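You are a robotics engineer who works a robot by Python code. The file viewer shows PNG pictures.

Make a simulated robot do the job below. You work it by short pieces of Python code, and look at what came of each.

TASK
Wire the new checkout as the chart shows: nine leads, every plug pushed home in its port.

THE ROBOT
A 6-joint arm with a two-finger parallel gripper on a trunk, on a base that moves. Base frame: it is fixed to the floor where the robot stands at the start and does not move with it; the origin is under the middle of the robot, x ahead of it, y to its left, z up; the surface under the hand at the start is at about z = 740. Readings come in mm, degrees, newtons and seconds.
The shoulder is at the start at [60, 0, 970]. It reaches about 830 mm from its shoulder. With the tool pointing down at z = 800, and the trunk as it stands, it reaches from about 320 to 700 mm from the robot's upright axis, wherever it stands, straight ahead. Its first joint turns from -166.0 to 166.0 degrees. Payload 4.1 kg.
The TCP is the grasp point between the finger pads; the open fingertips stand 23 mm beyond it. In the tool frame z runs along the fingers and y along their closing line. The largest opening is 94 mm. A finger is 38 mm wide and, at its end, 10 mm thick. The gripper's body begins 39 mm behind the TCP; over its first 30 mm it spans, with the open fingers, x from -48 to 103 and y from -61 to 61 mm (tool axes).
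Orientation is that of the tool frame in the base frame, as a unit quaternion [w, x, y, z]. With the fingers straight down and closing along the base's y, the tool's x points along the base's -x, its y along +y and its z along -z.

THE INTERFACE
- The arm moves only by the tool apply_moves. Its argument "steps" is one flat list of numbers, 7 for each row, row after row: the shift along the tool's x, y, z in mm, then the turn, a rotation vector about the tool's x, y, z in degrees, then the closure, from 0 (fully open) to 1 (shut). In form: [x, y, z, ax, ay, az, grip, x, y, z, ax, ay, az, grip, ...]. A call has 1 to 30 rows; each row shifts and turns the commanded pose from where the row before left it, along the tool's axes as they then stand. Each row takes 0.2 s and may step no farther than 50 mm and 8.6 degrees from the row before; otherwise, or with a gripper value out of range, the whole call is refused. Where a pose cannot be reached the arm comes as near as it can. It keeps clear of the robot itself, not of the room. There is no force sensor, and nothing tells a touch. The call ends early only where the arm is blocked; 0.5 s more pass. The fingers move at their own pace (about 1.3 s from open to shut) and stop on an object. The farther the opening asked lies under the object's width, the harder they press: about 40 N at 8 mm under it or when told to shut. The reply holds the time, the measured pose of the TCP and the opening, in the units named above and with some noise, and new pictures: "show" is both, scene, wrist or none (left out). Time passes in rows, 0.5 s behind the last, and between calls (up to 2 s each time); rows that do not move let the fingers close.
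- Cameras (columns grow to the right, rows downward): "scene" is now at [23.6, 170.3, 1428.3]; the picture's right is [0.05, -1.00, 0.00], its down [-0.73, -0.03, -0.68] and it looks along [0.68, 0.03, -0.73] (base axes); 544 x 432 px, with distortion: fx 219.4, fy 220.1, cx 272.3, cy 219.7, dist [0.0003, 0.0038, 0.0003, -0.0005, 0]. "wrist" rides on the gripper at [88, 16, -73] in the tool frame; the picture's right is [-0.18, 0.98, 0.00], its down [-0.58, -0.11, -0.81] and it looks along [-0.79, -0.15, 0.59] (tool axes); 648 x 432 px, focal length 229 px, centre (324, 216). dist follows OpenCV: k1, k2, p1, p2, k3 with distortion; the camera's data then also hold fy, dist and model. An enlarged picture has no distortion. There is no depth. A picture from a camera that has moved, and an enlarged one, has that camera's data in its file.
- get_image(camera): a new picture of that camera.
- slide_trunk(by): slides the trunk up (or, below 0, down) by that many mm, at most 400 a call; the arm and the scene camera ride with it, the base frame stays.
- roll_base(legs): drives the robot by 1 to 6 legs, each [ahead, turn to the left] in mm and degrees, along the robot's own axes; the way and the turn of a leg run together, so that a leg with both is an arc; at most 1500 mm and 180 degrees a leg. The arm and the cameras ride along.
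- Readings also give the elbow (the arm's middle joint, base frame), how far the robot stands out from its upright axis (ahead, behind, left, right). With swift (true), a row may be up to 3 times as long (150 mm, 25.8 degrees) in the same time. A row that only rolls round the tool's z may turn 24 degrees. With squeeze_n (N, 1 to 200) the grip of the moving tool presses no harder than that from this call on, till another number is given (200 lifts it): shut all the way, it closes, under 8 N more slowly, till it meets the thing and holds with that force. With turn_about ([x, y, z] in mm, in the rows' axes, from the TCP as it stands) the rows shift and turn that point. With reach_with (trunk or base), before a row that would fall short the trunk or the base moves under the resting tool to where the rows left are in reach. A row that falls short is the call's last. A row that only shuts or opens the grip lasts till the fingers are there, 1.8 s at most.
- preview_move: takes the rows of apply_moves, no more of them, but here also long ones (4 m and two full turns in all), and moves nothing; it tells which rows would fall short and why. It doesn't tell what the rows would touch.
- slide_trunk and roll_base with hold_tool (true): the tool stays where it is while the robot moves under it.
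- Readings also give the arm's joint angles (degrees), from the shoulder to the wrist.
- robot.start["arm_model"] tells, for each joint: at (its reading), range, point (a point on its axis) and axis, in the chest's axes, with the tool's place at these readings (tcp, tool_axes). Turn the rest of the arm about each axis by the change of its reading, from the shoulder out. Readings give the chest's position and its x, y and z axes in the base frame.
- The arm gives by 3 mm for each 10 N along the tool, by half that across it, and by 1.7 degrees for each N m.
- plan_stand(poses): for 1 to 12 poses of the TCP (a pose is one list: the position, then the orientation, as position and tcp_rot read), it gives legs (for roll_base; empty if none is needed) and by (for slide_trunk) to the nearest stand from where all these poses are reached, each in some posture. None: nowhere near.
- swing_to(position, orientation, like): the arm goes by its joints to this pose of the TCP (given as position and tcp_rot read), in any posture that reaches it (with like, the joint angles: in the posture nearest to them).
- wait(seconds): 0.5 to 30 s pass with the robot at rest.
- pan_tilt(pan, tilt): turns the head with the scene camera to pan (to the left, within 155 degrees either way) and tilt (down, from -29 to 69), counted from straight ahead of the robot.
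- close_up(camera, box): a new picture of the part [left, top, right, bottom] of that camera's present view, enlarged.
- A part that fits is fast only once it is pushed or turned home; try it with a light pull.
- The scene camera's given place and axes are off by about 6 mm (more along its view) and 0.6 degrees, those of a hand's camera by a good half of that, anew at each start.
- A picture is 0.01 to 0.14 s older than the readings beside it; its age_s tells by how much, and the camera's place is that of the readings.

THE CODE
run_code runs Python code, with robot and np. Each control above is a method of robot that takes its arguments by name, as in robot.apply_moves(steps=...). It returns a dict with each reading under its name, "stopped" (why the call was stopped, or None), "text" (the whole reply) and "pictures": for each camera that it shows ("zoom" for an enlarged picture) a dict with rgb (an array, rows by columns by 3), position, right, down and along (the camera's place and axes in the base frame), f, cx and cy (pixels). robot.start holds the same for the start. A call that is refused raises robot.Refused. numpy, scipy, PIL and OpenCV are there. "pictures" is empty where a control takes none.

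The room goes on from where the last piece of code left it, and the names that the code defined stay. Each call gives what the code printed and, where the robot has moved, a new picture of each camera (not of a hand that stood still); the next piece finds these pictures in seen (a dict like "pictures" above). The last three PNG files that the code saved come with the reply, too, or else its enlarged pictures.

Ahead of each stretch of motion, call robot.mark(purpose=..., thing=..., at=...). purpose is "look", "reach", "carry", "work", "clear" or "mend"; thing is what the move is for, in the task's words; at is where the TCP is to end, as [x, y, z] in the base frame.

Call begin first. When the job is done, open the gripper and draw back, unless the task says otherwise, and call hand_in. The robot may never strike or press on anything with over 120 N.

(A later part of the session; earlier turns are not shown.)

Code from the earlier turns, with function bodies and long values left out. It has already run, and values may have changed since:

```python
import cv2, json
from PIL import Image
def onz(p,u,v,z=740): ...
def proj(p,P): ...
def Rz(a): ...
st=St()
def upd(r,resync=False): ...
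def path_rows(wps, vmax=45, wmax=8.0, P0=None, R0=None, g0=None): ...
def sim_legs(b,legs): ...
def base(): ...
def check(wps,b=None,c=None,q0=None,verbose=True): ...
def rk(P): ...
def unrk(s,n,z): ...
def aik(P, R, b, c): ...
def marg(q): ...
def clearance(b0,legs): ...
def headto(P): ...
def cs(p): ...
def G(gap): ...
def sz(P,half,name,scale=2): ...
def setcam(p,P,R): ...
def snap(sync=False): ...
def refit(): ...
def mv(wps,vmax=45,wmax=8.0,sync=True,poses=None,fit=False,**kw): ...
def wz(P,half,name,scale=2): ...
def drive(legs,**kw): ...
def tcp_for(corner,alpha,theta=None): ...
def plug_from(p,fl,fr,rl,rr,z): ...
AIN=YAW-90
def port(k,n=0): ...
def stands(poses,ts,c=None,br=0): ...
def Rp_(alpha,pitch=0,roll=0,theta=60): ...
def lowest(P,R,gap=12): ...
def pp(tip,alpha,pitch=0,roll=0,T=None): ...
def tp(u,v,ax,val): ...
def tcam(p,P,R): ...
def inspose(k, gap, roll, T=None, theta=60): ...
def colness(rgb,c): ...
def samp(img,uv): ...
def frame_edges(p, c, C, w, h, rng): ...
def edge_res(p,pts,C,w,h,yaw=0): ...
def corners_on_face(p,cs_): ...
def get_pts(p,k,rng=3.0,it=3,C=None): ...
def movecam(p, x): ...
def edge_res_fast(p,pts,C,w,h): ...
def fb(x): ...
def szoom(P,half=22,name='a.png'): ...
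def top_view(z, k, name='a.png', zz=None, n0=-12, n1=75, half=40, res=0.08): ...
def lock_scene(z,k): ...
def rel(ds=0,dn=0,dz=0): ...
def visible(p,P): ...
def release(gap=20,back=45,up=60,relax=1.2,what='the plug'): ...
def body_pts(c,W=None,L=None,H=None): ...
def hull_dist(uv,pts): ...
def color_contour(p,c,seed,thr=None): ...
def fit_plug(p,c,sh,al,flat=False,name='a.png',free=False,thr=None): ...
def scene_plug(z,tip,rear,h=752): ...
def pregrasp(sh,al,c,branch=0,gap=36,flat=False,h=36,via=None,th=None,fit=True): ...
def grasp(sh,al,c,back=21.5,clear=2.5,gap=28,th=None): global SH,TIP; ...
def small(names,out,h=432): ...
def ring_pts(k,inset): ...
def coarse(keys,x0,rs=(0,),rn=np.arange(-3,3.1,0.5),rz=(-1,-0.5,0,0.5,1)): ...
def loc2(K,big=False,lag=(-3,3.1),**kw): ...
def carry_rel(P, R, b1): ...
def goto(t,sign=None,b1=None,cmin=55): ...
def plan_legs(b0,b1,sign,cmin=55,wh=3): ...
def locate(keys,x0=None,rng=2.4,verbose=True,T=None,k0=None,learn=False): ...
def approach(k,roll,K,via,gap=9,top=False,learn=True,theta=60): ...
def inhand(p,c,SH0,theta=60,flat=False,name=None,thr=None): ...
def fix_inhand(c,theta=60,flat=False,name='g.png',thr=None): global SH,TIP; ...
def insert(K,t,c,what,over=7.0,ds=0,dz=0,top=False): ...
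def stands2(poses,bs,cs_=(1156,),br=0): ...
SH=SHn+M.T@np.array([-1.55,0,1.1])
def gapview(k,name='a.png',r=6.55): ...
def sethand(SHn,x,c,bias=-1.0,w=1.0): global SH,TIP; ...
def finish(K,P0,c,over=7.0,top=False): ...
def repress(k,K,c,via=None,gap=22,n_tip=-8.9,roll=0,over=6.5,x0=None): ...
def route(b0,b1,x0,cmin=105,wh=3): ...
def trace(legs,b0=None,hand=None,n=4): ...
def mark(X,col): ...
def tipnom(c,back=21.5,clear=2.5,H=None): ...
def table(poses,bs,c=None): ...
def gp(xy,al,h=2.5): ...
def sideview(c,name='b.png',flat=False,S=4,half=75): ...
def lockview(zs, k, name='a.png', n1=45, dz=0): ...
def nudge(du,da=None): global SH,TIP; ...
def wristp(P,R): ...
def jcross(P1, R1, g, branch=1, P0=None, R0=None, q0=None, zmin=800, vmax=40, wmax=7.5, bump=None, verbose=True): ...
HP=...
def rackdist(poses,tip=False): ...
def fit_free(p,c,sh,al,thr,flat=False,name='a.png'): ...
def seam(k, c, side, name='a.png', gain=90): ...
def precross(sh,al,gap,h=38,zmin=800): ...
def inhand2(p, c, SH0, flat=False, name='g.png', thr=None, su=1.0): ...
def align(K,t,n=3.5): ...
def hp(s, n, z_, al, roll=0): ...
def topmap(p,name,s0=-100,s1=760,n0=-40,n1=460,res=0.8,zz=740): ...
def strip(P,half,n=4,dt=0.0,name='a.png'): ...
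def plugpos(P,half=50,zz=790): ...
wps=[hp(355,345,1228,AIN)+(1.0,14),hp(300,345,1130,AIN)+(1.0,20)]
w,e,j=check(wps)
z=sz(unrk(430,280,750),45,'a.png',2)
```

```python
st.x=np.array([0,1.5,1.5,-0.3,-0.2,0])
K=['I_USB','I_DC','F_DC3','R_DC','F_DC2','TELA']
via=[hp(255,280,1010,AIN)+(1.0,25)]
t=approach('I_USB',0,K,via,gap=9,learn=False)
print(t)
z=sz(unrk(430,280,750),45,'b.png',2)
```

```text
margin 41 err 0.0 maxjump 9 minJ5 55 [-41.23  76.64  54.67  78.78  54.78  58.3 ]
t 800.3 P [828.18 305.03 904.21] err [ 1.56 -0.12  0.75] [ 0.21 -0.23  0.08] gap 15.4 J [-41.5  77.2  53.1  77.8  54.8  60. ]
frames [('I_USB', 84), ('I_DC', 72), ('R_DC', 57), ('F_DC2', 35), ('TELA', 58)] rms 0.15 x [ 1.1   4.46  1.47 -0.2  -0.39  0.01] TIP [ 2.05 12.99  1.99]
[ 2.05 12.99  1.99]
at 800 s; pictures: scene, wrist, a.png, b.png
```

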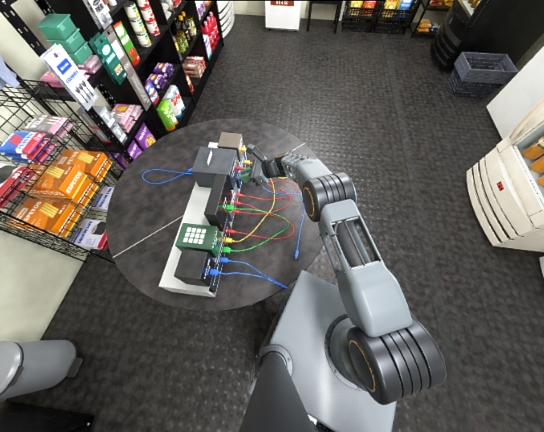

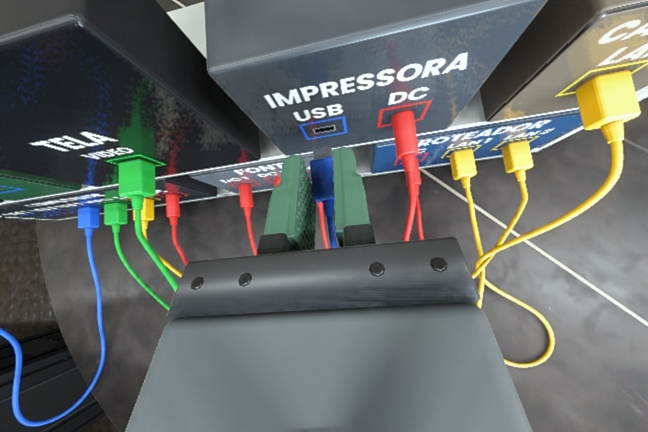

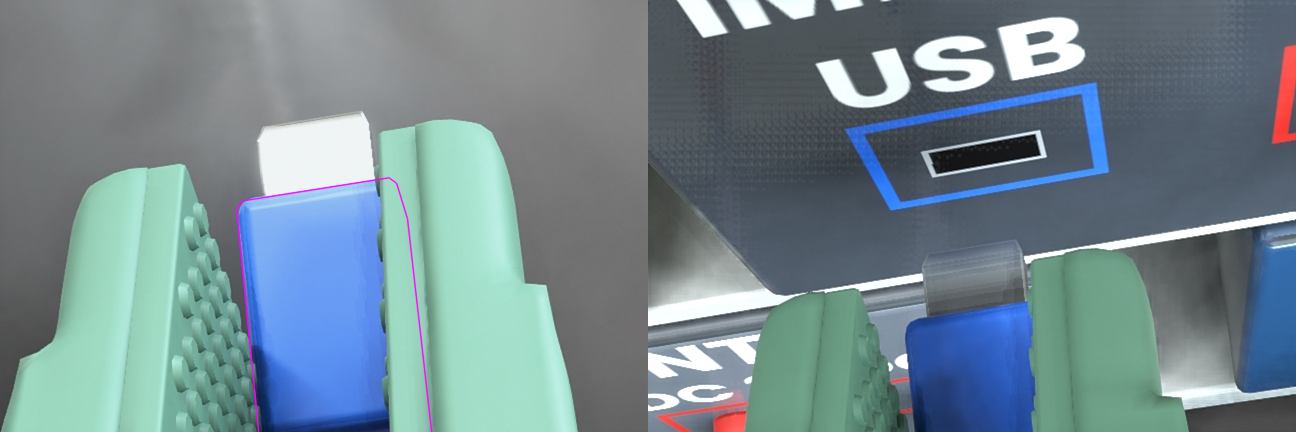

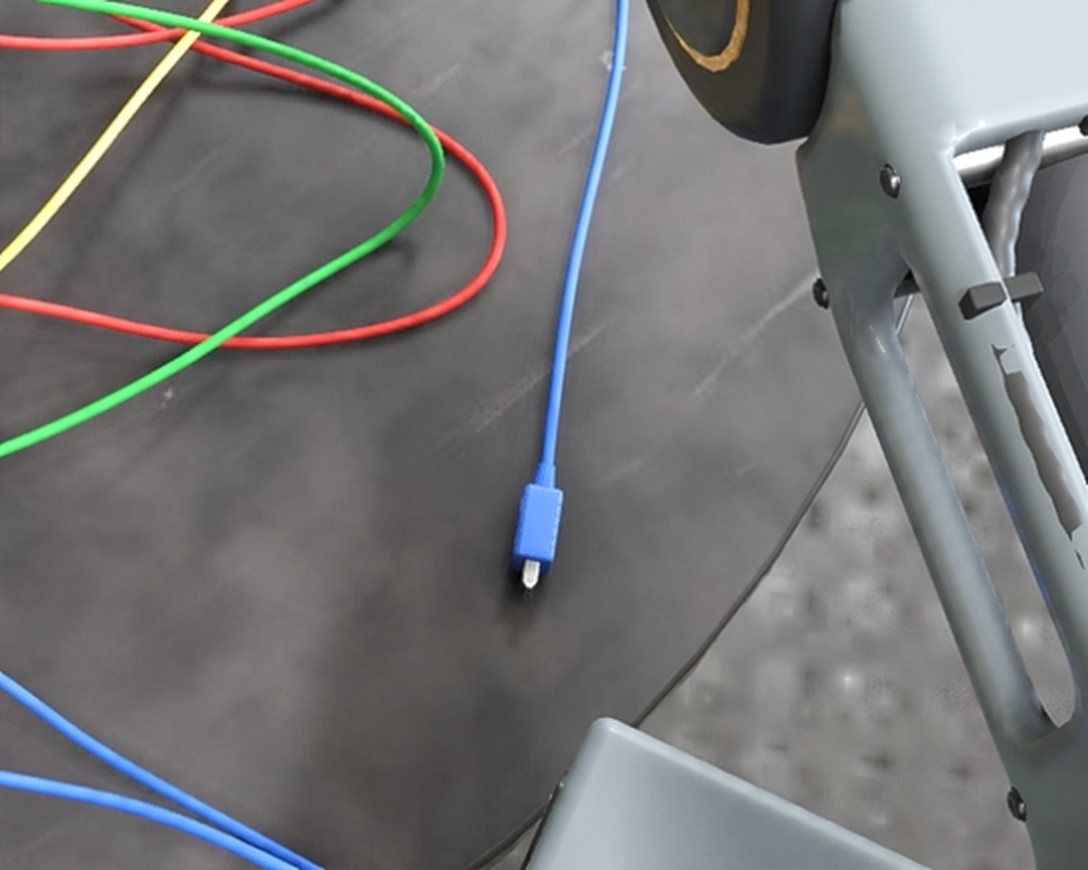

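```python
t=align(K,t)
wz(port('I_USB',3),54,'w.png',1)
zs=sideview('B','b.png',flat=True)
```

```text
t 801.4 P [825.56 295.68 902.22] err [ 1.24  0.69 -0.82] [ 0.25 -0.23  0.  ] gap 15.4 J [-42.2  79.   50.1  77.2  54.6  61.6]
frames [('I_USB', 84), ('I_DC', 72), ('R_DC', 55), ('F_DC2', 36), ('TELA', 58)] rms 0.16 x [ 1.34  5.6  -0.14 -0.17 -0.39  0.02] TIP [ 0.24  4.69 -1.61]
px per mm 8.637129152675673 5.748912940721924
at 801 s; pictures: scene, wrist, w.png, b.png
```

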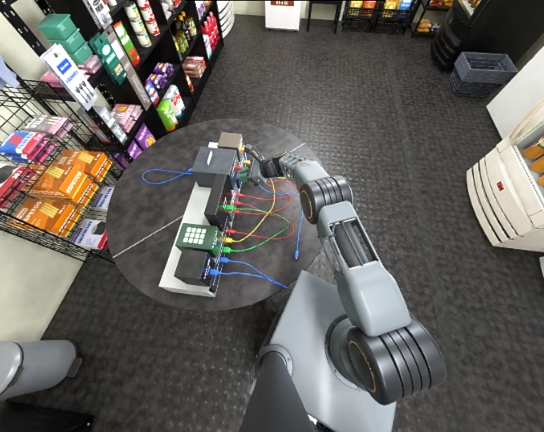

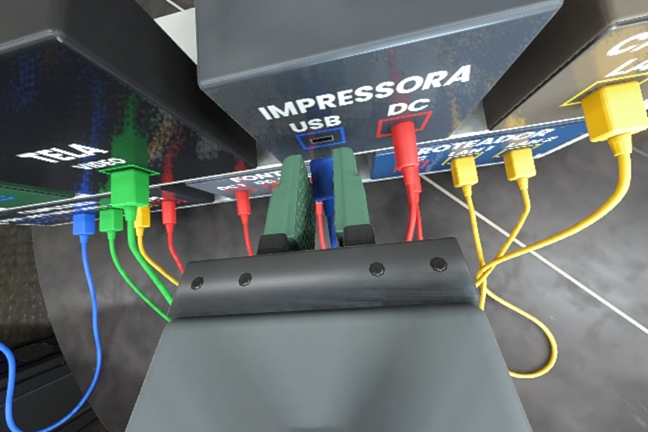

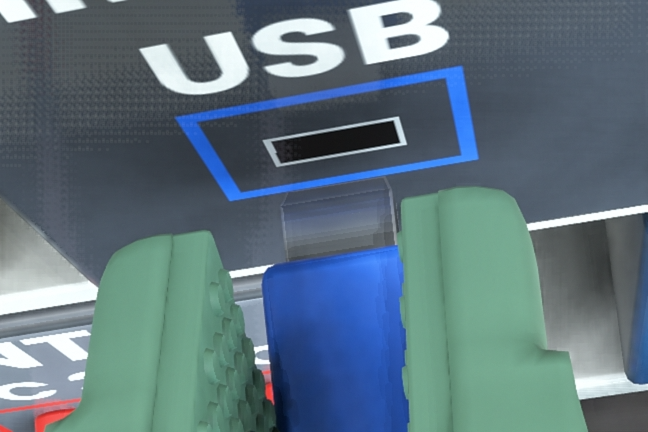

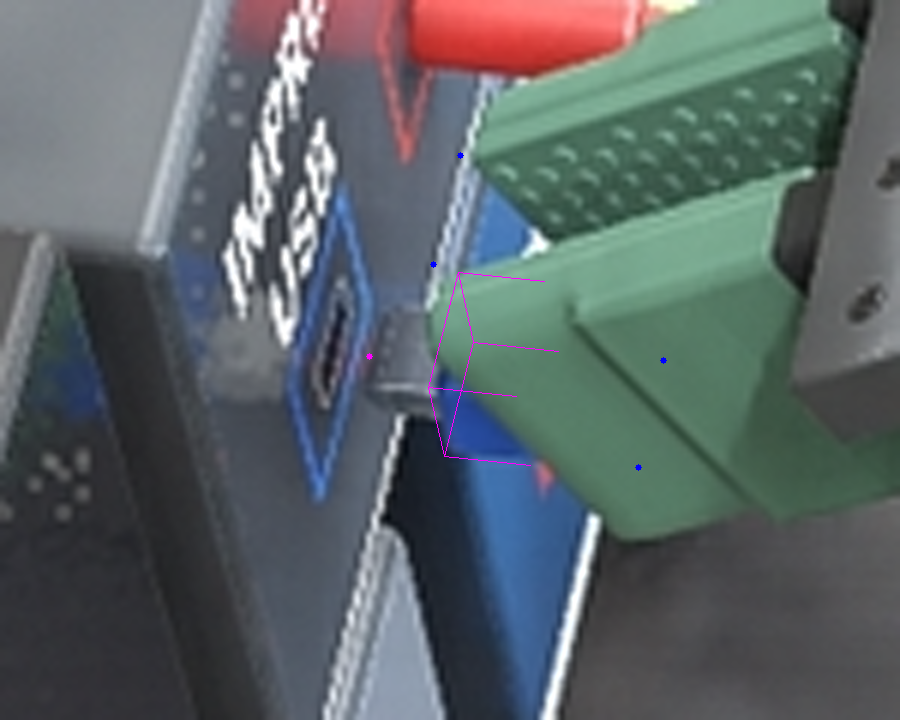

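```python
ok=insert(K,t,'B','the blue plug in IMPRESSORA USB',dz=0.3)
print(ok)
seam('I_USB','B',0,'b.png')
```

```text
t 802.6 P [824.7  285.52 903.53] err [ 0.47  3.48 -0.71] [ 0.27 -0.02 -0.  ] gap 15.4 J [-42.8  79.6  48.5  76.9  54.2  62.8]
frames [('I_DC', 72), ('R_DC', 48), ('F_DC2', 30), ('TELA', 58)] rms 0.21 x [ 0.49  8.42  0.11  0.09 -0.42 -0.01] TIP [-0.8  -2.04 -0.54]
t 803.6 P [824.07 275.04 903.53] err [ 1.82  8.46 -0.34] [ 0.44 -0.04 -0.01] gap 15.4 J [-43.5  80.4  46.8  76.5  53.8  64. ]
frames [('I_DC', 72), ('R_DC', 48), ('F_DC2', 28), ('TELA', 58)] rms 0.19 x [ 1.52 12.07  0.07 -0.02 -0.13 -0.03] TIP [-0.48 -9.17 -0.55]
t 804.5 P [824.56 283.16 903.53] err [ 0.65  0.2  -0.85] [0.19 0.06 0.14] gap 15.4 J [-43.2  80.1  47.4  77.   54.   63.2]
frames [('I_DC', 72), ('R_DC', 48), ('F_DC2', 28), ('TELA', 57)] rms 0.18 x [ 1.69  4.5  -0.1  -0.25 -0.06 -0.01] TIP [-0.47 -9.16 -0.49]
depth pressed -9.17, pulled -9.16
True
at 805 s; pictures: scene, wrist, a.png, b.png
```

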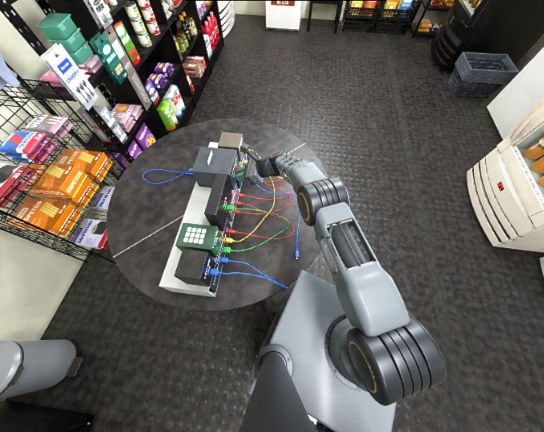

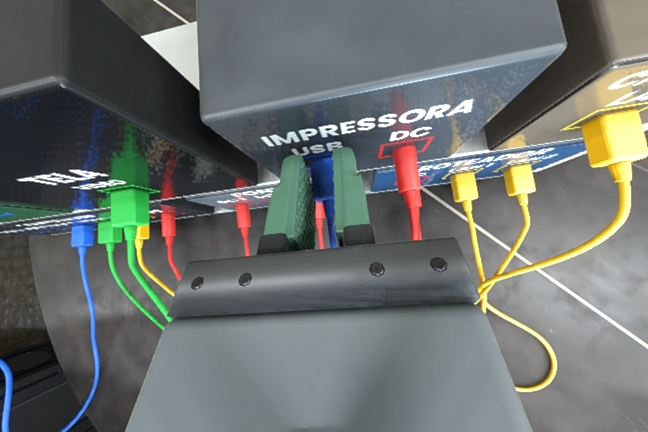

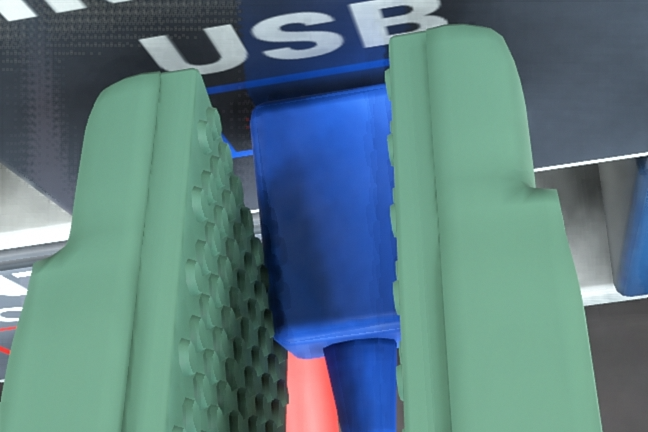

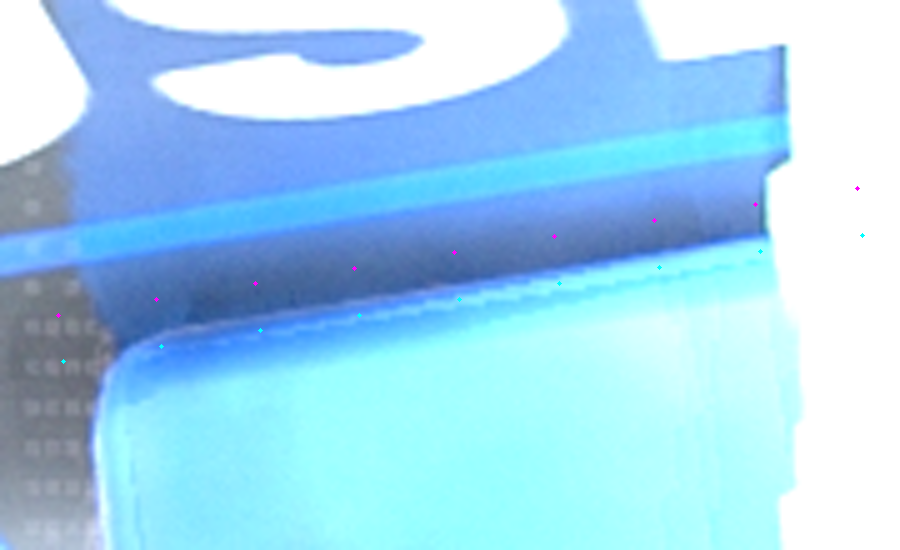

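```python
z=sz(unrk(470,275,750),24,'a.png',2)
sh0=unrk(478,275,746)
table([gp(sh0[:2],AIN+a) for a in (75,85,95,105)]+[inspose('C_USB2',10,-90,tipnom('B',22.3,2.3)),inspose('C_USB2',-16,-90,tipnom('B',22.3,2.3)),inspose('C_USB2',10,90,tipnom('B',22.3,2.3))],[base(),(1405,825,190),(1450,760,195),(1480,700,190),(1500,620,170),(1520,600,160),(1560,590,170)],1156)
```

```text
[1450.  625.  158.]   34/2      31/0      28/-3     27/-8     -4/6      -3/10     25/25   [-32.  84.  74.  24.  80.  10.]
[1405  825  190]   33/10     30/10     26/9      20/7      11/28     11/26     23/23   [-20.  85.  71.  42.  77.  18.]
[1450  760  195]   32/8      28/7      23/5      19/0       1/21      2/25     25/25   [-5. 86. 68. 33. 82. 16.]
[1480  700  190]   29/6      25/5      21/0      17/-5     -6/14     -5/18     26/26   [-3. 87. 64. 27. 85. 15.]
[1500  620  170]   26/4      22/0      19/-5     17/-11   -14/6     -14/10     25/25   [-17.  89.  60.  21.  89.  13.]
[1520  600  160]   21/4      16/-1     13/-7     11/-12    -8/8     -12/11     24/24   [-25.  92.  51.  20.  94.  14.]
[1560  590  170]    8/3       x         x         x         0/10     -3/13     23/23   [-13. 104.  27.  19. 107.  17.]
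at 805 s; pictures: a.png
```

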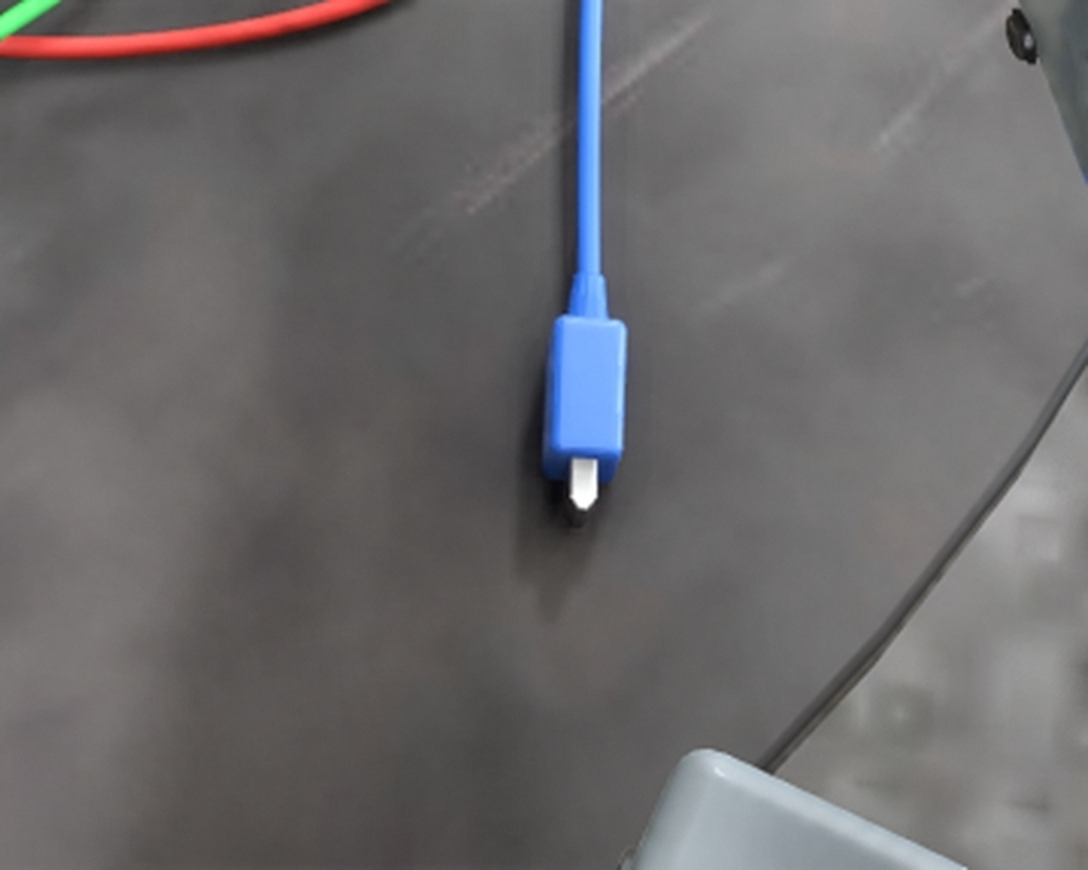

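```python
sh,al=scene_plug(z,(581,510),(589,325),750)
print(rk(sh))
Tn=tipnom('B',22.3,2.3)
PQ=[gp(sh[:2],al),inspose('C_USB2',35,-90,Tn),inspose('C_USB2',10,-90,Tn),inspose('C_USB2',-16,-90,Tn)]
for c in (1156,1100,1050,1000,950,900):
    print(c,end=' '); table(PQ,[base()],c)
print(aik(*PQ[3],base(),1156))
res=[]
for d in range(-400,401,50):
    for tn in range(-40,61,10):
        b1=sim_legs(base(),[[d,tn]])
        cl=clearance(base(),[[d,tn]])
        if min(cl)<70: continue
        for br in (0,1):
            m=[]
            for P,R in PQ[1:]:
                s=aik(P,R,b1,1156); m.append(marg(s[br]) if s else -99)
            s=aik(*PQ[0],b1,1156); g=marg(s[0]) if s else -99
            res.append((round(min(m)),br,round(g),d,tn,b1.round(),cl))
res.sort(key=lambda r:-r[0])
for r_ in res[:10]: print(r_)
for r_ in [r for r in res if r[1]==0][:10]: print(r_)
```

```text
scene plug [1098.17  520.21  750.  ] -1.4 len 34.2
[473.37 282.43 750.  ]
1156 [1450.  625.  158.]   29/-2     -6/2      -4/6      -3/10   [-37.  86.  67.  14.  86.   7.]
1100 [1450.  625.  158.]   28/-2     -6/1      -4/5      -3/10   [-37.  76.  77.  14.  86.   7.]
1050 [1450.  625.  158.]   26/-2     -6/2      -4/7      -3/11   [-37.  68.  83.  14.  88.   8.]
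1000 [1450.  625.  158.]   24/-2     -7/5      -5/10     -3/11   [-37.  60.  88.  14.  91.   8.]
950 [1450.  625.  158.]   20/-2     -7/2      -5/5      -3/9    [-37.  53.  91.  14.  95.   9.]
900 [1450.  625.  158.]   15/-2     -7/-3     -5/0      -3/5    [-37.  46.  93.  14.  99.  10.]
[array([ -91.47,   88.96,  106.05, -167.06,  104.64,  -86.67]), array([ -91.47,   88.96,  106.05,   12.94, -104.64,   93.33])]
(28, 0, -99, -350, -30, array([1725.,  415.,  128.]), (205, 305))
(28, 1, -99, -350, -30, array([1725.,  415.,  128.]), (205, 305))
(28, 1, -99, -300, 0, array([1728.,  511.,  158.]), (208, 305))
(28, 1, -99, -300, 10, array([1736.,  536.,  168.]), (210, 289))
(28, 1, -99, -250, 50, array([1692.,  636.,  208.]), (215, 249))
(28, 1, -99, -250, 60, array([1687.,  657.,  218.]), (216, 245))
(27, 0, -99, -400, -40, array([1740.,  361.,  118.]), (205, 306))
(27, 1, -99, -400, -40, array([1740.,  361.,  118.]), (205, 306))
(27, 0, -99, -350, -40, array([1704.,  394.,  118.]), (203, 301))
(27, 1, -99, -350, -40, array([1704.,  394.,  118.]), (203, 301))
(28, 0, -99, -350, -30, array([1725.,  415.,  128.]), (205, 305))
(27, 0, -99, -400, -40, array([1740.,  361.,  118.]), (205, 306))
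(27, 0, -99, -350, -40, array([1704.,  394.,  118.]), (203, 301))
(27, 0, -99, -350, -20, array([1744.,  439.,  138.]), (207, 305))
(27, 0, -99, -350, -10, array([1761.,  464.,  148.]), (208, 305))
(26, 0, -99, -400, -30, array([1765.,  385.,  128.]), (207, 305))
(26, 0, -99, -350, 0, array([1774.,  492.,  158.]), (210, 305))
(25, 0, -99, -400, -20, array([1786.,  412.,  138.]), (209, 305))
(25, 0, -99, -350, 10, array([1784.,  521.,  168.]), (212, 291))
(25, 0, -99, -300, -30, array([1686.,  445.,  128.]), (203, 305))
at 805 s; pictures: none, as the robot has not moved
```

```python
for d in (-100,-150,-200,-250,-300):
    print(d,[(r_[4],r_[0],r_[2]) for r_ in sorted([r for r in res if r[1]==0 and r[3]==d],key=lambda r:r[4])])
for lg in ([-200,-30],[-250,-30],[-250,-20],[-250,-10],[-300,-10]):
    b1=sim_legs(base(),[lg]); print(lg); table(PQ[1:],[b1],1156); print(aik(*PQ[3],b1,1156))
    trace([lg],n=1)
print(st.last.keys())
print(st.last['text'])
```

```text
-100 [(-40, -6, -99), (-30, -7, -99), (-20, -7, -99), (-10, -7, -99), (0, -7, -99), (10, -7, -99), (20, -7, -99), (30, -6, -99), (40, -6, -99), (50, -5, -99), (60, -4, -99)]
-150 [(-40, 3, -99), (-30, 3, -99), (-20, 3, -99), (-10, 2, -99), (0, 2, -99), (10, 2, -99), (20, 2, -99), (30, 1, -99), (40, 1, -99), (50, 1, -99), (60, 1, -99)]
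-200 [(-40, 13, -99), (-30, 12, -99), (-20, 11, -99), (-10, 10, -99), (0, 10, -99), (10, 9, -99), (20, 8, -99), (30, 7, -99), (40, 6, -99), (50, 6, -99), (60, 5, -99)]
-250 [(-40, 20, -99), (-30, 20, -99), (-20, 18, -99), (-10, 17, -99), (0, 16, -99), (10, 15, -99), (20, 14, -99), (30, 12, -99), (40, 11, -99), (50, 10, -99), (60, 8, -99)]
-300 [(-40, 24, -99), (-30, 25, -99), (-20, 25, -99), (-10, 23, -99), (0, 22, -99), (10, 20, -99), (20, 18, -99), (30, 17, -99), (40, 15, -99), (50, 13, -99), (60, 12, -99)]
[-200, -30]
[1607.  505.  128.]   16/16     16/17     11/18   [-72.  88. 103. 143.  99. -97.]
[array([-81.19,  88.23,  98.95, 152.06,  96.34, -93.35]), array([-81.19,  88.23,  98.95, -27.94, -96.34,  86.65])]
[1607.  505.  128.] corners x 1239.0 1976.0 y 139.0 871.0 hand None
[-250, -30]
[1647.  475.  128.]   20/20     21/21     19/22   [-65.  88.  98. 136.  94. -94.]
[array([-73.32,  88.29,  94.97, 144.32,  92.65, -91.9 ]), array([-73.32,  88.29,  94.97, -35.68, -92.65,  88.1 ])]
[1647.  475.  128.] corners x 1278.0 2015.0 y 109.0 841.0 hand None
[-250, -20]
[1660.  492.  138.]   21/21     22/22     18/23   [-56.  88.  97. 137.  94. -93.]
[array([-64.5 ,  88.4 ,  93.31, 145.53,  91.41, -90.97]), array([-64.5 ,  88.4 ,  93.31, -34.47, -91.41,  89.03])]
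[1660.  492.  138.] corners x 1291.0 2030.0 y 121.0 862.0 hand None
[-250, -10]
[1672.  510.  148.]   22/22     21/23     17/24   [-48.  88.  95. 139.  93. -92.]
[array([-55.7 ,  88.55,  91.66, 146.75,  90.17, -90.11]), array([-55.7 ,  88.55,  91.66, -33.25, -90.17,  89.89])]
[1672.  510.  148.] corners x 1312.0 2032.0 y 147.0 874.0 hand None
[-300, -10]
[1716.  487.  148.]   27/27     26/28     23/28   [-42.  89.  88. 133.  88. -88.]
[array([-49.89,  89.52,  84.84, 140.8 ,  85.63, -86.44]), array([-49.89,  89.52,  84.84, -39.2 , -85.63,  93.56])]
[1716.  487.  148.] corners x 1357.0 2076.0 y 124.0 851.0 hand None
dict_keys(['stopped', 'text', 'time', 'position', 'tcp_rot', 'finger_gap', 'joint angles', 'elbow', "joints allow a turn about the tool's z of", 'trunk travel left (down, up)', 'robot x, y, heading', 'stands out', 'chest position', 'chest axes', 'head pan, tilt', 'pictures'])
time: 804.5
position: [825.2, 283.9, 903.4]
tcp_rot: [-0.362, -0.596, 0.631, -0.341]
finger_gap: 15.4
joint angles: [-43.2, 80.1, 0.0, 47.4, 77.0, 54.0, 63.2]
elbow: [1106.4, 537.6, 1168.4]
joints allow a turn about the tool's z of: [110.0, -230.0]
trunk travel left (down, up): [-581.0, 9.0]
robot x, y, heading: [1450.4, 625.2, 157.6]
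stands out: [554.0, 258.0, 591.0, 268.0]
chest position: [1453.4, 627.6, 1152.4]
chest axes: [[-0.9249, 0.3803, 0.0], [-0.3803, -0.9249, -0.0006], [-0.0003, -0.0006, 1.0]]
head pan, tilt: [26.2, 62.4]
at 805 s; pictures: none, as the robot has not moved
```

```python
release(gap=24,back=45,up=70,relax=1.2,what='the blue plug in IMPRESSORA USB')
zI=sz(port('I_USB',15),14,'b.png',1)
robot.mark(purpose='reach', thing='second plug of the blue printer lead', at=[float(v) for v in gp(sh[:2],al)[0]])
Pv,Rv=pp(unrk(330,190,960),AIN+40,0,0)
sh,al=pregrasp(sh,al,'B',branch=0,gap=30,flat=False,via=[(Pv,Rv,G(30))])
print(rk(sh))
```

```text
t 807.3 P [ 827.87  338.15 1006.03] err [-0.65  1.37 -1.64] [0.04 0.   0.2 ] gap 23.6 J [-38.2  61.7  65.2  74.2  58.2  62.7]
q [-27.92  61.19  71.11  47.91  89.64  39.34] -> [-36.73  73.41  78.95  13.63  86.77   7.25] rows 8 marg 28 minz 837
lowest on the way 810
t 811.0 P [1065.76  521.02  801.65] err [-0.34  1.6  -0.25] [ 0.24 -0.07 -0.1 ] gap 29.6 J [-36.9  79.4  73.1  13.6  86.6   7.5]
refit n=7 [ 0.61  1.32  0.35  0.15 -0.09  0.05]
plug shoulder [1102.45  522.13] alpha -1.1 dW 0.42 dL 0.30 inliers 444
[477.52 284.61 745.98]
at 811 s; pictures: scene, wrist, b.png, a.png
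```

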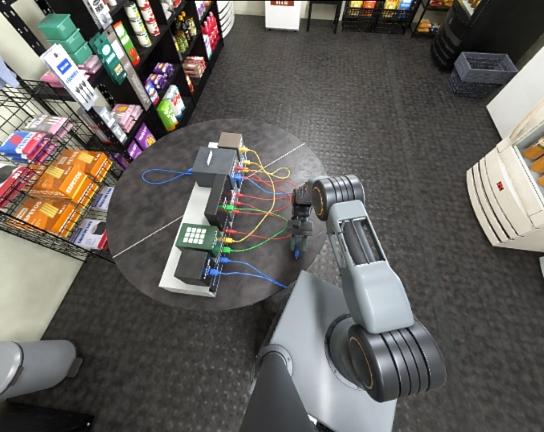

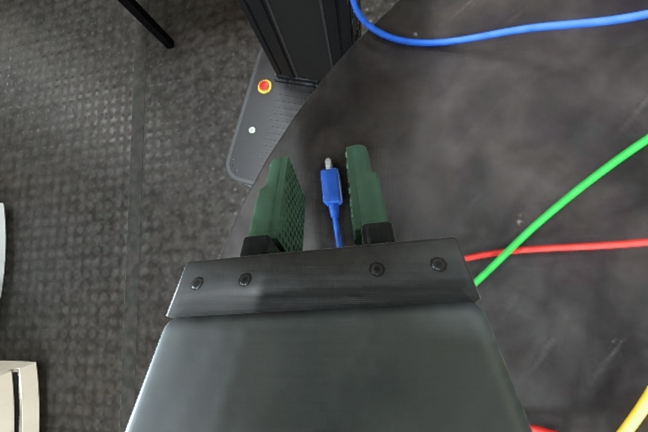

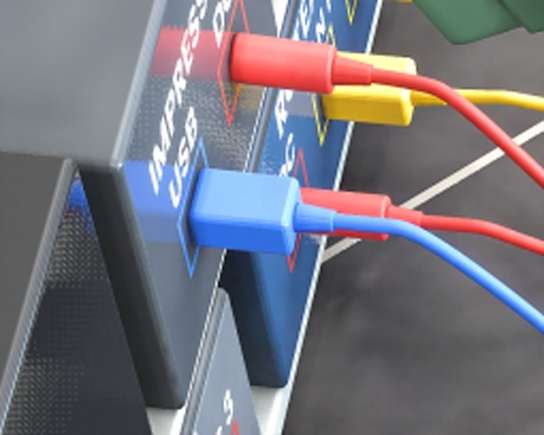

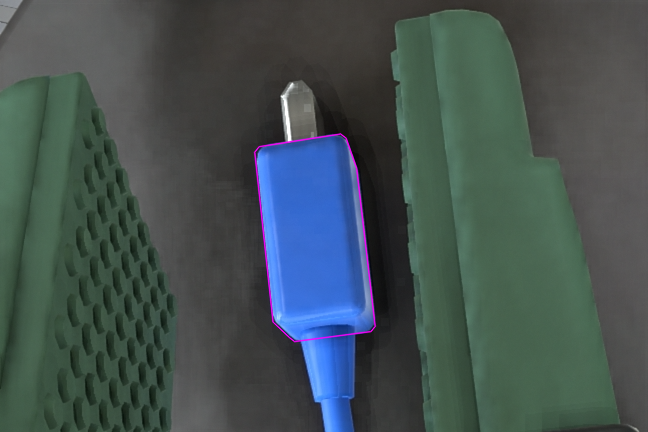

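```python
grasp(sh,al,'B',back=22.3,clear=2.3,gap=26)
SHn=SH.copy()
g_=wz(st.P+st.R@SHn,54,'g.png',1)
for thr in (40,50,60): xx=inhand2(g_,'B',SHn,flat=False,thr=thr)
xx=inhand2(g_,'B',SHn,flat=False,thr=50)
print(SHn); print(HP)
```

```text
t 812.3 P [1069.74  522.77  767.95] err [-0.51 -0.57  0.49] [-0.25 -0.14  0.11] gap 25.5 J [-37.   85.2  68.1  13.6  86.    6.8]
t 813.1 P [1069.74  522.77  767.95] err [-0.62 -0.5   0.49] [-0.19 -0.21  0.14] gap 11.7 J [-37.   85.2  68.1  13.6  86.    6.8]
TIP [ 2.07 -0.   47.55]
in hand: ahead -0.76 up 3.84 yaw 0.79 n 219
in hand: ahead -0.78 up 3.79 yaw 0.97 n 222
in hand: ahead -0.79 up 3.74 yaw 1.17 n 213
in hand: ahead -0.78 up 3.79 yaw 0.97 n 222
[-2.68  0.   39.32]
[[ -48  -50  -39]
 [ -48  -50 -100]
 [ -48   50  -39]
 [ -48   50 -100]
 [  30  -50  -39]
 [  30  -50 -100]
 [  30   50  -39]
 [  30   50 -100]
 [ -19  -25   23]
 [ -19   25   23]
 [  19  -25   23]
 [  19   25   23]
 [ 103   -5  -55]
 [ 103   -5 -100]
 [ 103   38  -55]
 [ 103   38 -100]
 [ -50  -50 -177]
 [ -50   50 -177]
 [  50  -50 -177]
 [  50   50 -177]]
at 813 s; pictures: scene, wrist, g.png
```

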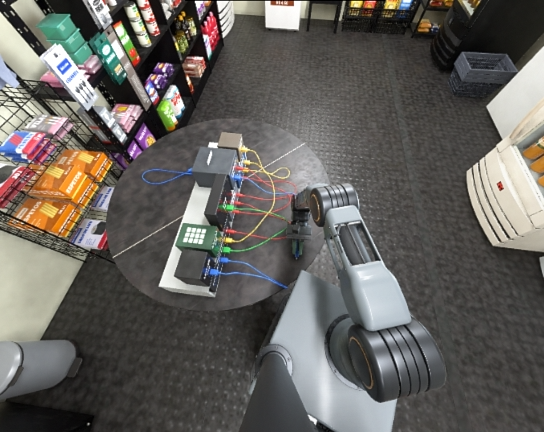

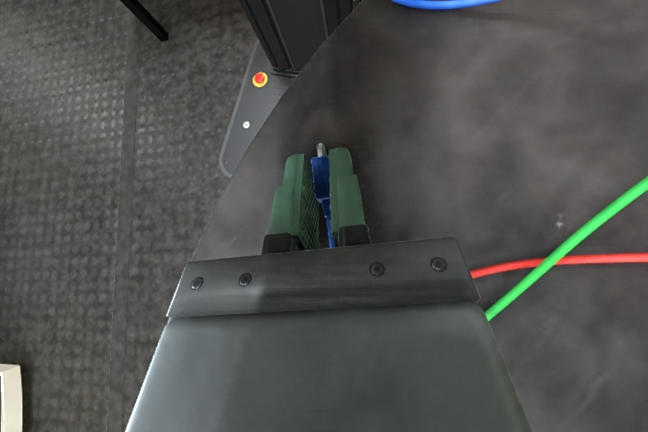

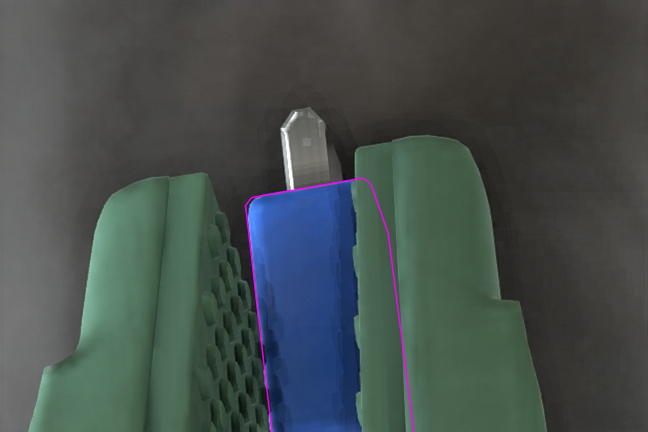

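```python
sethand(SHn,xx,'B',bias=0,w=0.15)
leg=[-245,-33]
bb=[sim_legs(base(),[[leg[0]*f,leg[1]*f]]) for f in (0,.25,.5,.75,1)]
Ms=[pp(unrk(570,170,930),AIN,0,r_) for r_ in (0,-30,-45,-60)]+[pp(unrk(570,170,930),AIN+15,0,-30),pp(unrk(600,150,940),AIN,0,-45)]
table(Ms,bb,1156)
b1=bb[-1]; trace([leg],n=2)
M=Ms[2]
w1=[(st.P+[0,0,60],None,1.0,20),M+(1.0,35)]
print(check(w1))
q0=aik(*M,b1,1156); print(q0)
p=robot.get_image(camera='scene')['pictures']['scene']
print(st.last['head pan, tilt'])
```

```text
TIP [ 2.77  0.   47.61]
[1450.  625.  158.]   -4/-4    -10/-10   -10/-10    -9/-9     -3/-3    -13/-13  [-37.  38. 151. 113.  63. -10.]
[1505.  598.  149.]    5/-7     -2/-2     -4/-4     -3/-3      5/5      -8/-8   [-38.  39. 142. 101.  60.  -1.]
[1555.  563.  141.]   14/0       5/5       3/3       3/3      15/15     -1/-1   [-40.  41. 132.  90.  60.   8.]
[1600.  521.  133.]   25/8      15/15     12/12     12/12     25/11      6/6    [-42.  44. 122.  80.  61.  17.]
[1638.  473.  124.]   35/15     25/12     22/22     21/21     36/4      15/15   [-45.  47. 111.  72.  65.  24.]
[1555.  563.  141.] corners x 1188.0 1923.0 y 193.0 932.0 hand None
[1638.  473.  124.] corners x 1272.0 2004.0 y 110.0 836.0 hand None
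margin -11 err 0.2 maxjump 13 minJ5 55 [-47.61  51.73 158.36 143.62  93.28 -67.64]
(np.float64(-11.36254141130948), np.float64(0.15351539284793328), np.float64(12.857047869578736))
[array([-43.34,  48.1 , 124.74, 100.74,  67.79, -41.59]), array([-43.34,  48.1 , 124.74, -79.26, -67.79, 138.41])]
[26.2, 62.4]
at 813 s; pictures: none, as the robot has not moved
```

```python
Ms=[pp(unrk(s_,n_,z_),AIN+a_,0,r_) for s_,n_,z_,a_,r_ in ((470,200,860,30,0),(480,200,860,20,-15),(500,200,860,30,-15),(500,180,880,25,-20),(520,180,880,35,-20),(450,180,880,15,-20))]
table(Ms,bb,1156)
for M in Ms: check([(st.P+[0,0,60],None,1.0,20),M+(1.0,35)])
```

```text
[1450.  625.  158.]   37/5      24/7      26/4      20/12     23/10     23/10   [-28.  58. 109.  62.  65.  13.]
[1505.  598.  149.]   44/12     35/-2     38/-4     32/3      34/1      35/0    [-33.  62.  96.  57.  71.  21.]
[1555.  563.  141.]   37/19     48/-4     44/-3     43/-5     44/-5     47/-7   [-38.  68.  81.  52.  77.  28.]
[1600.  521.  133.]   29/26     43/3      38/2      42/-3     38/-3     45/1    [-42.  75.  64.  48.  85.  34.]
[1638.  473.  124.]   18/18     36/10     30/9      36/3      31/2      40/8    [-47.  87.  39.  45.  97.  42.]
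margin 29 err 0.0 maxjump 8 minJ5 65 [-27.58  57.47 109.45  62.35  65.46  13.39]
margin 24 err 0.0 maxjump 10 minJ5 61 [-25.12  55.04 123.05  83.52  61.31 -15.03]
margin 27 err 0.0 maxjump 10 minJ5 62 [-26.56  55.48 120.39  73.85  62.19 -12.66]
margin 21 err 0.0 maxjump 11 minJ5 62 [-29.03  51.47 126.41  85.02  62.13 -20.41]
margin 23 err 0.0 maxjump 10 minJ5 63 [-30.59  51.94 123.64  75.47  62.99 -17.96]
margin 23 err 0.0 maxjump 11 minJ5 61 [-27.61  51.94 123.68  92.38  61.69 -17.83]
at 813 s; pictures: none, as the robot has not moved
```

```python
print(onz(st.W,165,38,0))
print(onz(st.W,100,0,0),onz(st.W,0,0,0),onz(st.W,250,0,0))
b1=bb[-1]; R2=Rz(b1[2])[:2,:2]; print(np.array([[x,y] for x in(256,-256) for y in(268,-268)])@R2.T+b1[:2])
```

```text
[2122.17 1302.63    0.  ]
[2447.64 1674.78    0.  ] [2661.22 2361.9    -0.  ] [2192.87  855.14    0.  ]
[[1272.21  532.32]
 [1713.95  835.91]
 [1562.21  110.37]
 [2003.95  413.96]]
at 813 s; pictures: none, as the robot has not moved
```

```python
robot.mark(purpose='carry', thing='second plug of the blue printer lead to COMPUTADOR USB 2', at=[float(v) for v in inspose('C_USB2',10,-90)[0]])
M=Ms[3]
mv([(st.P+[0,0,60],None,1.0,20),M+(1.0,30)])
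r=drive([leg],hold_tool=True)
print(r['text'])
p=headto(unrk(570,60,790))
table([inspose('C_USB2',35,-90),inspose('C_USB2',-16,-90),pp(unrk(630,45,805),AIN,0,-90),pp(unrk(630,80,900),AIN,0,-85)],[base()])
z=sz(unrk(560,130,790),50,'a.png',2)
```

```text
t 816.1 P [1109.75  458.69  900.12] err [-0.3   0.36  0.1 ] [ 0.16 -0.   -0.08] gap 11.7 J [-29.3  51.2 125.9  85.   62.  -19.4]
t 821.9 base [1635.6, 481.6, 124.6] pos [1106.0, 461.3, 899.7] None []
refit n=1 [ 0.03 -0.31  0.42 -0.07 -0.03  0.01]
time: 821.9
position: [1106.0, 461.3, 899.7]
tcp_rot: [0.402, 0.753, -0.409, 0.323]
finger_gap: 11.7
joint angles: [-46.0, 68.4, 0.0, 75.2, 58.2, 78.4, 12.1]
elbow: [1305.7, 577.5, 1232.7]
trunk travel left (down, up): [-581.0, 9.0]
robot x, y, heading: [1635.6, 481.6, 124.6]
stands out: [485.0, 257.0, 482.0, 268.0]
chest position: [1636.8, 479.9, 1150.4]
chest axes: [[-0.5692, 0.8222, 0.0], [-0.8222, -0.5692, -0.0001], [-0.0001, -0.0001, 1.0]]
head pan, tilt: [26.2, 62.4]
[1636.  482.  125.]   19/19     17/21     12/12     16/16   [-70.  87. 100. 137.  95. -95.]
at 823 s; pictures: scene, wrist, a.png
```

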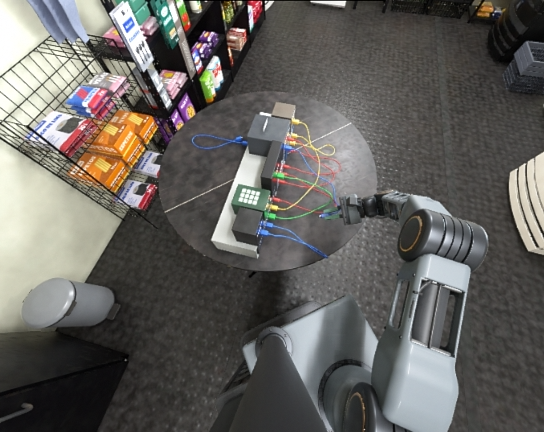

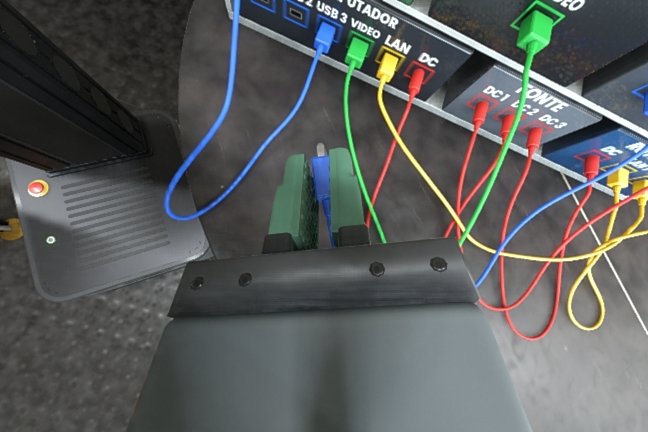

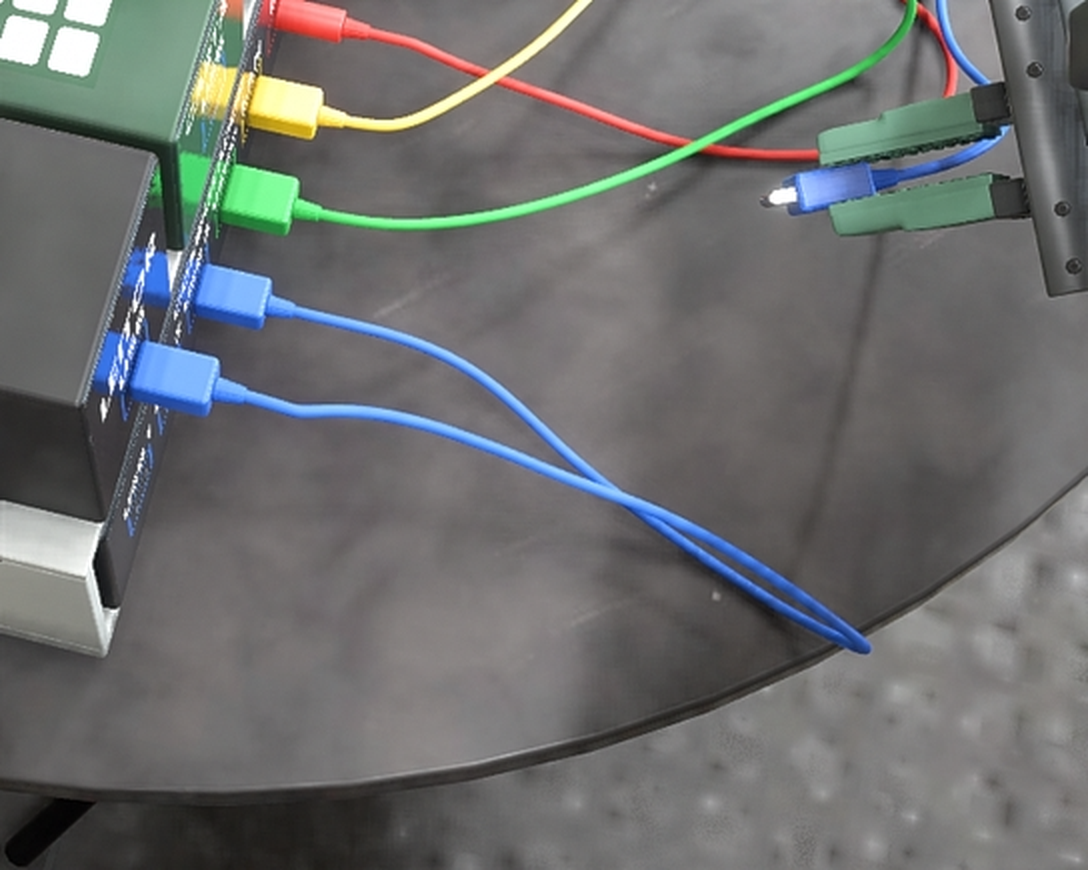

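```python
def ray(p,u,v):
    a=onz(p,u,v,700); o=np.array(p['position'],float); d=a-o; return o,d/np.linalg.norm(d)
def tri_curve(pw,ptsw,ps,poly):
    poly=np.array(poly,float); dense=np.vstack([np.linspace(poly[i],poly[i+1],30) for i in range(len(poly)-1)])
    out=[]
    for u,v in ptsw:
        o,d=ray(pw,u,v); X=o+np.arange(60,600,1.)[:,None]*d
        X=X[(X[:,2]>735)&(X[:,2]<900)]
        uv=proj(ps,X); D=np.linalg.norm(uv[:,None]-dense[None],axis=2).min(1); i=D.argmin(); out.append(X[i]); print(rk(X[i]).round(),D[i].round(1))
    return np.array(out)
LE=tri_curve(st.W,[(237,10),(234,60),(228,100),(208,140),(185,172),(170,200),(172,215),(192,217)],z,np.array([(245,397),(300,411),(370,411),(440,430),(520,460),(600,490),(680,522),(760,570),(830,622),(868,650)])/2)
U3=tri_curve(st.W,[(318,60),(305,90),(285,125),(255,160),(220,200)],z,np.array([(292,310),(370,326),(440,352),(500,395),(560,445),(620,495),(700,555),(770,602),(840,640),(868,650)])/2)
```

```text
Traceback (most recent call last):
  File "code259", line 2, in ray
    a=onz(p,u,v,700); o=np.array(p['position'],float); d=a-o; return o,d/np.linalg.norm(d)
  File "code3", line 10, in onz
    o,d=ray(p,u,v); return o+d*(z-o[2])/d[2]
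        ~~~^^^^^^^
  File "code259", line 2, in ray
    a=onz(p,u,v,700); o=np.array(p['position'],float); d=a-o; return o,d/np.linalg.norm(d)
  File "code3", line 10, in onz
    o,d=ray(p,u,v); return o+d*(z-o[2])/d[2]
        ~~~^^^^^^^
RecursionError: maximum recursion depth exceeded
at 823 s; pictures: none, as the robot has not moved
```

```python
import linecache
src=''.join(linecache.getlines('code3'))
exec(src[:src.index('def onz')],globals())
LE=tri_curve(st.W,[(237,10),(234,60),(228,100),(208,140),(185,172),(170,200),(172,215),(192,217)],z,np.array([(245,397),(300,411),(370,411),(440,430),(520,460),(600,490),(680,522),(760,570),(830,622),(868,650)])/2)
print()
U3=tri_curve(st.W,[(318,60),(305,90),(285,125),(255,160),(220,200)],z,np.array([(292,310),(370,326),(440,352),(500,395),(560,445),(620,495),(700,555),(770,602),(840,640),(868,650)])/2)
```

```text
[591.  94. 856.] 0.6
[587. 120. 837.] 0.6
[585. 146. 821.] 0.4
[589. 184. 813.] 0.4
[598. 216. 806.] 0.2
[605. 243. 794.] 0.3
[605. 255. 779.] 0.3
[595. 250. 759.] 0.5

[532.  38. 785.] 0.4
[534.  79. 783.] 0.3
[542. 118. 766.] 0.2
[561. 165. 750.] 0.3
[582. 222. 739.] 0.6
at 823 s; pictures: none, as the robot has not moved
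```

```python
wps=[pp(unrk(632,115,900),AIN,0,-70)+(1.0,28),pp(unrk(630,42,806),AIN,0,-90)+(1.0,20)]
w,e,j=check(wps); assert w>5 and e<1 and j<25
ps=path_rows(wps); print([np.round(min(lowest(p_,R_))) for p_,R_,g in ps], rackdist(ps))
mv(wps,vmax=30)
st.x=np.array([0,1.5,1.5,-0.3,-0.2,0])
K=['C_USB2','C_USB1','C_USB3','C_VID','LEITOR','CARTAO']
t=loc2(K,big=True)
zs=sideview('B','b.png',flat=False)
z=sz(unrk(560,130,790),50,'a.png',2)
```

```text
margin 12 err 0.1 maxjump 15 minJ5 66 [ -71.95   85.51  111.45  138.73  102.9  -101.1 ]
[np.float64(858.0), np.float64(856.0), np.float64(854.0), np.float64(852.0), np.float64(850.0), np.float64(850.0), np.float64(849.0), np.float64(835.0), np.float64(821.0), np.float64(807.0), np.float64(793.0), np.float64(779.0), np.float64(765.0), np.float64(752.0)] 55
t 825.4 P [1263.99  312.04  806.  ] err [-8.96 77.36 97.1 ] [ -0.31 -23.89   1.99] gap 11.7 J [-52.6  59.3 130.7 118.2  82.3 -78.3]
no frames
px per mm 9.677293009927931 9.411163583744573
at 825 s; pictures: scene, wrist, b.png, a.png
```

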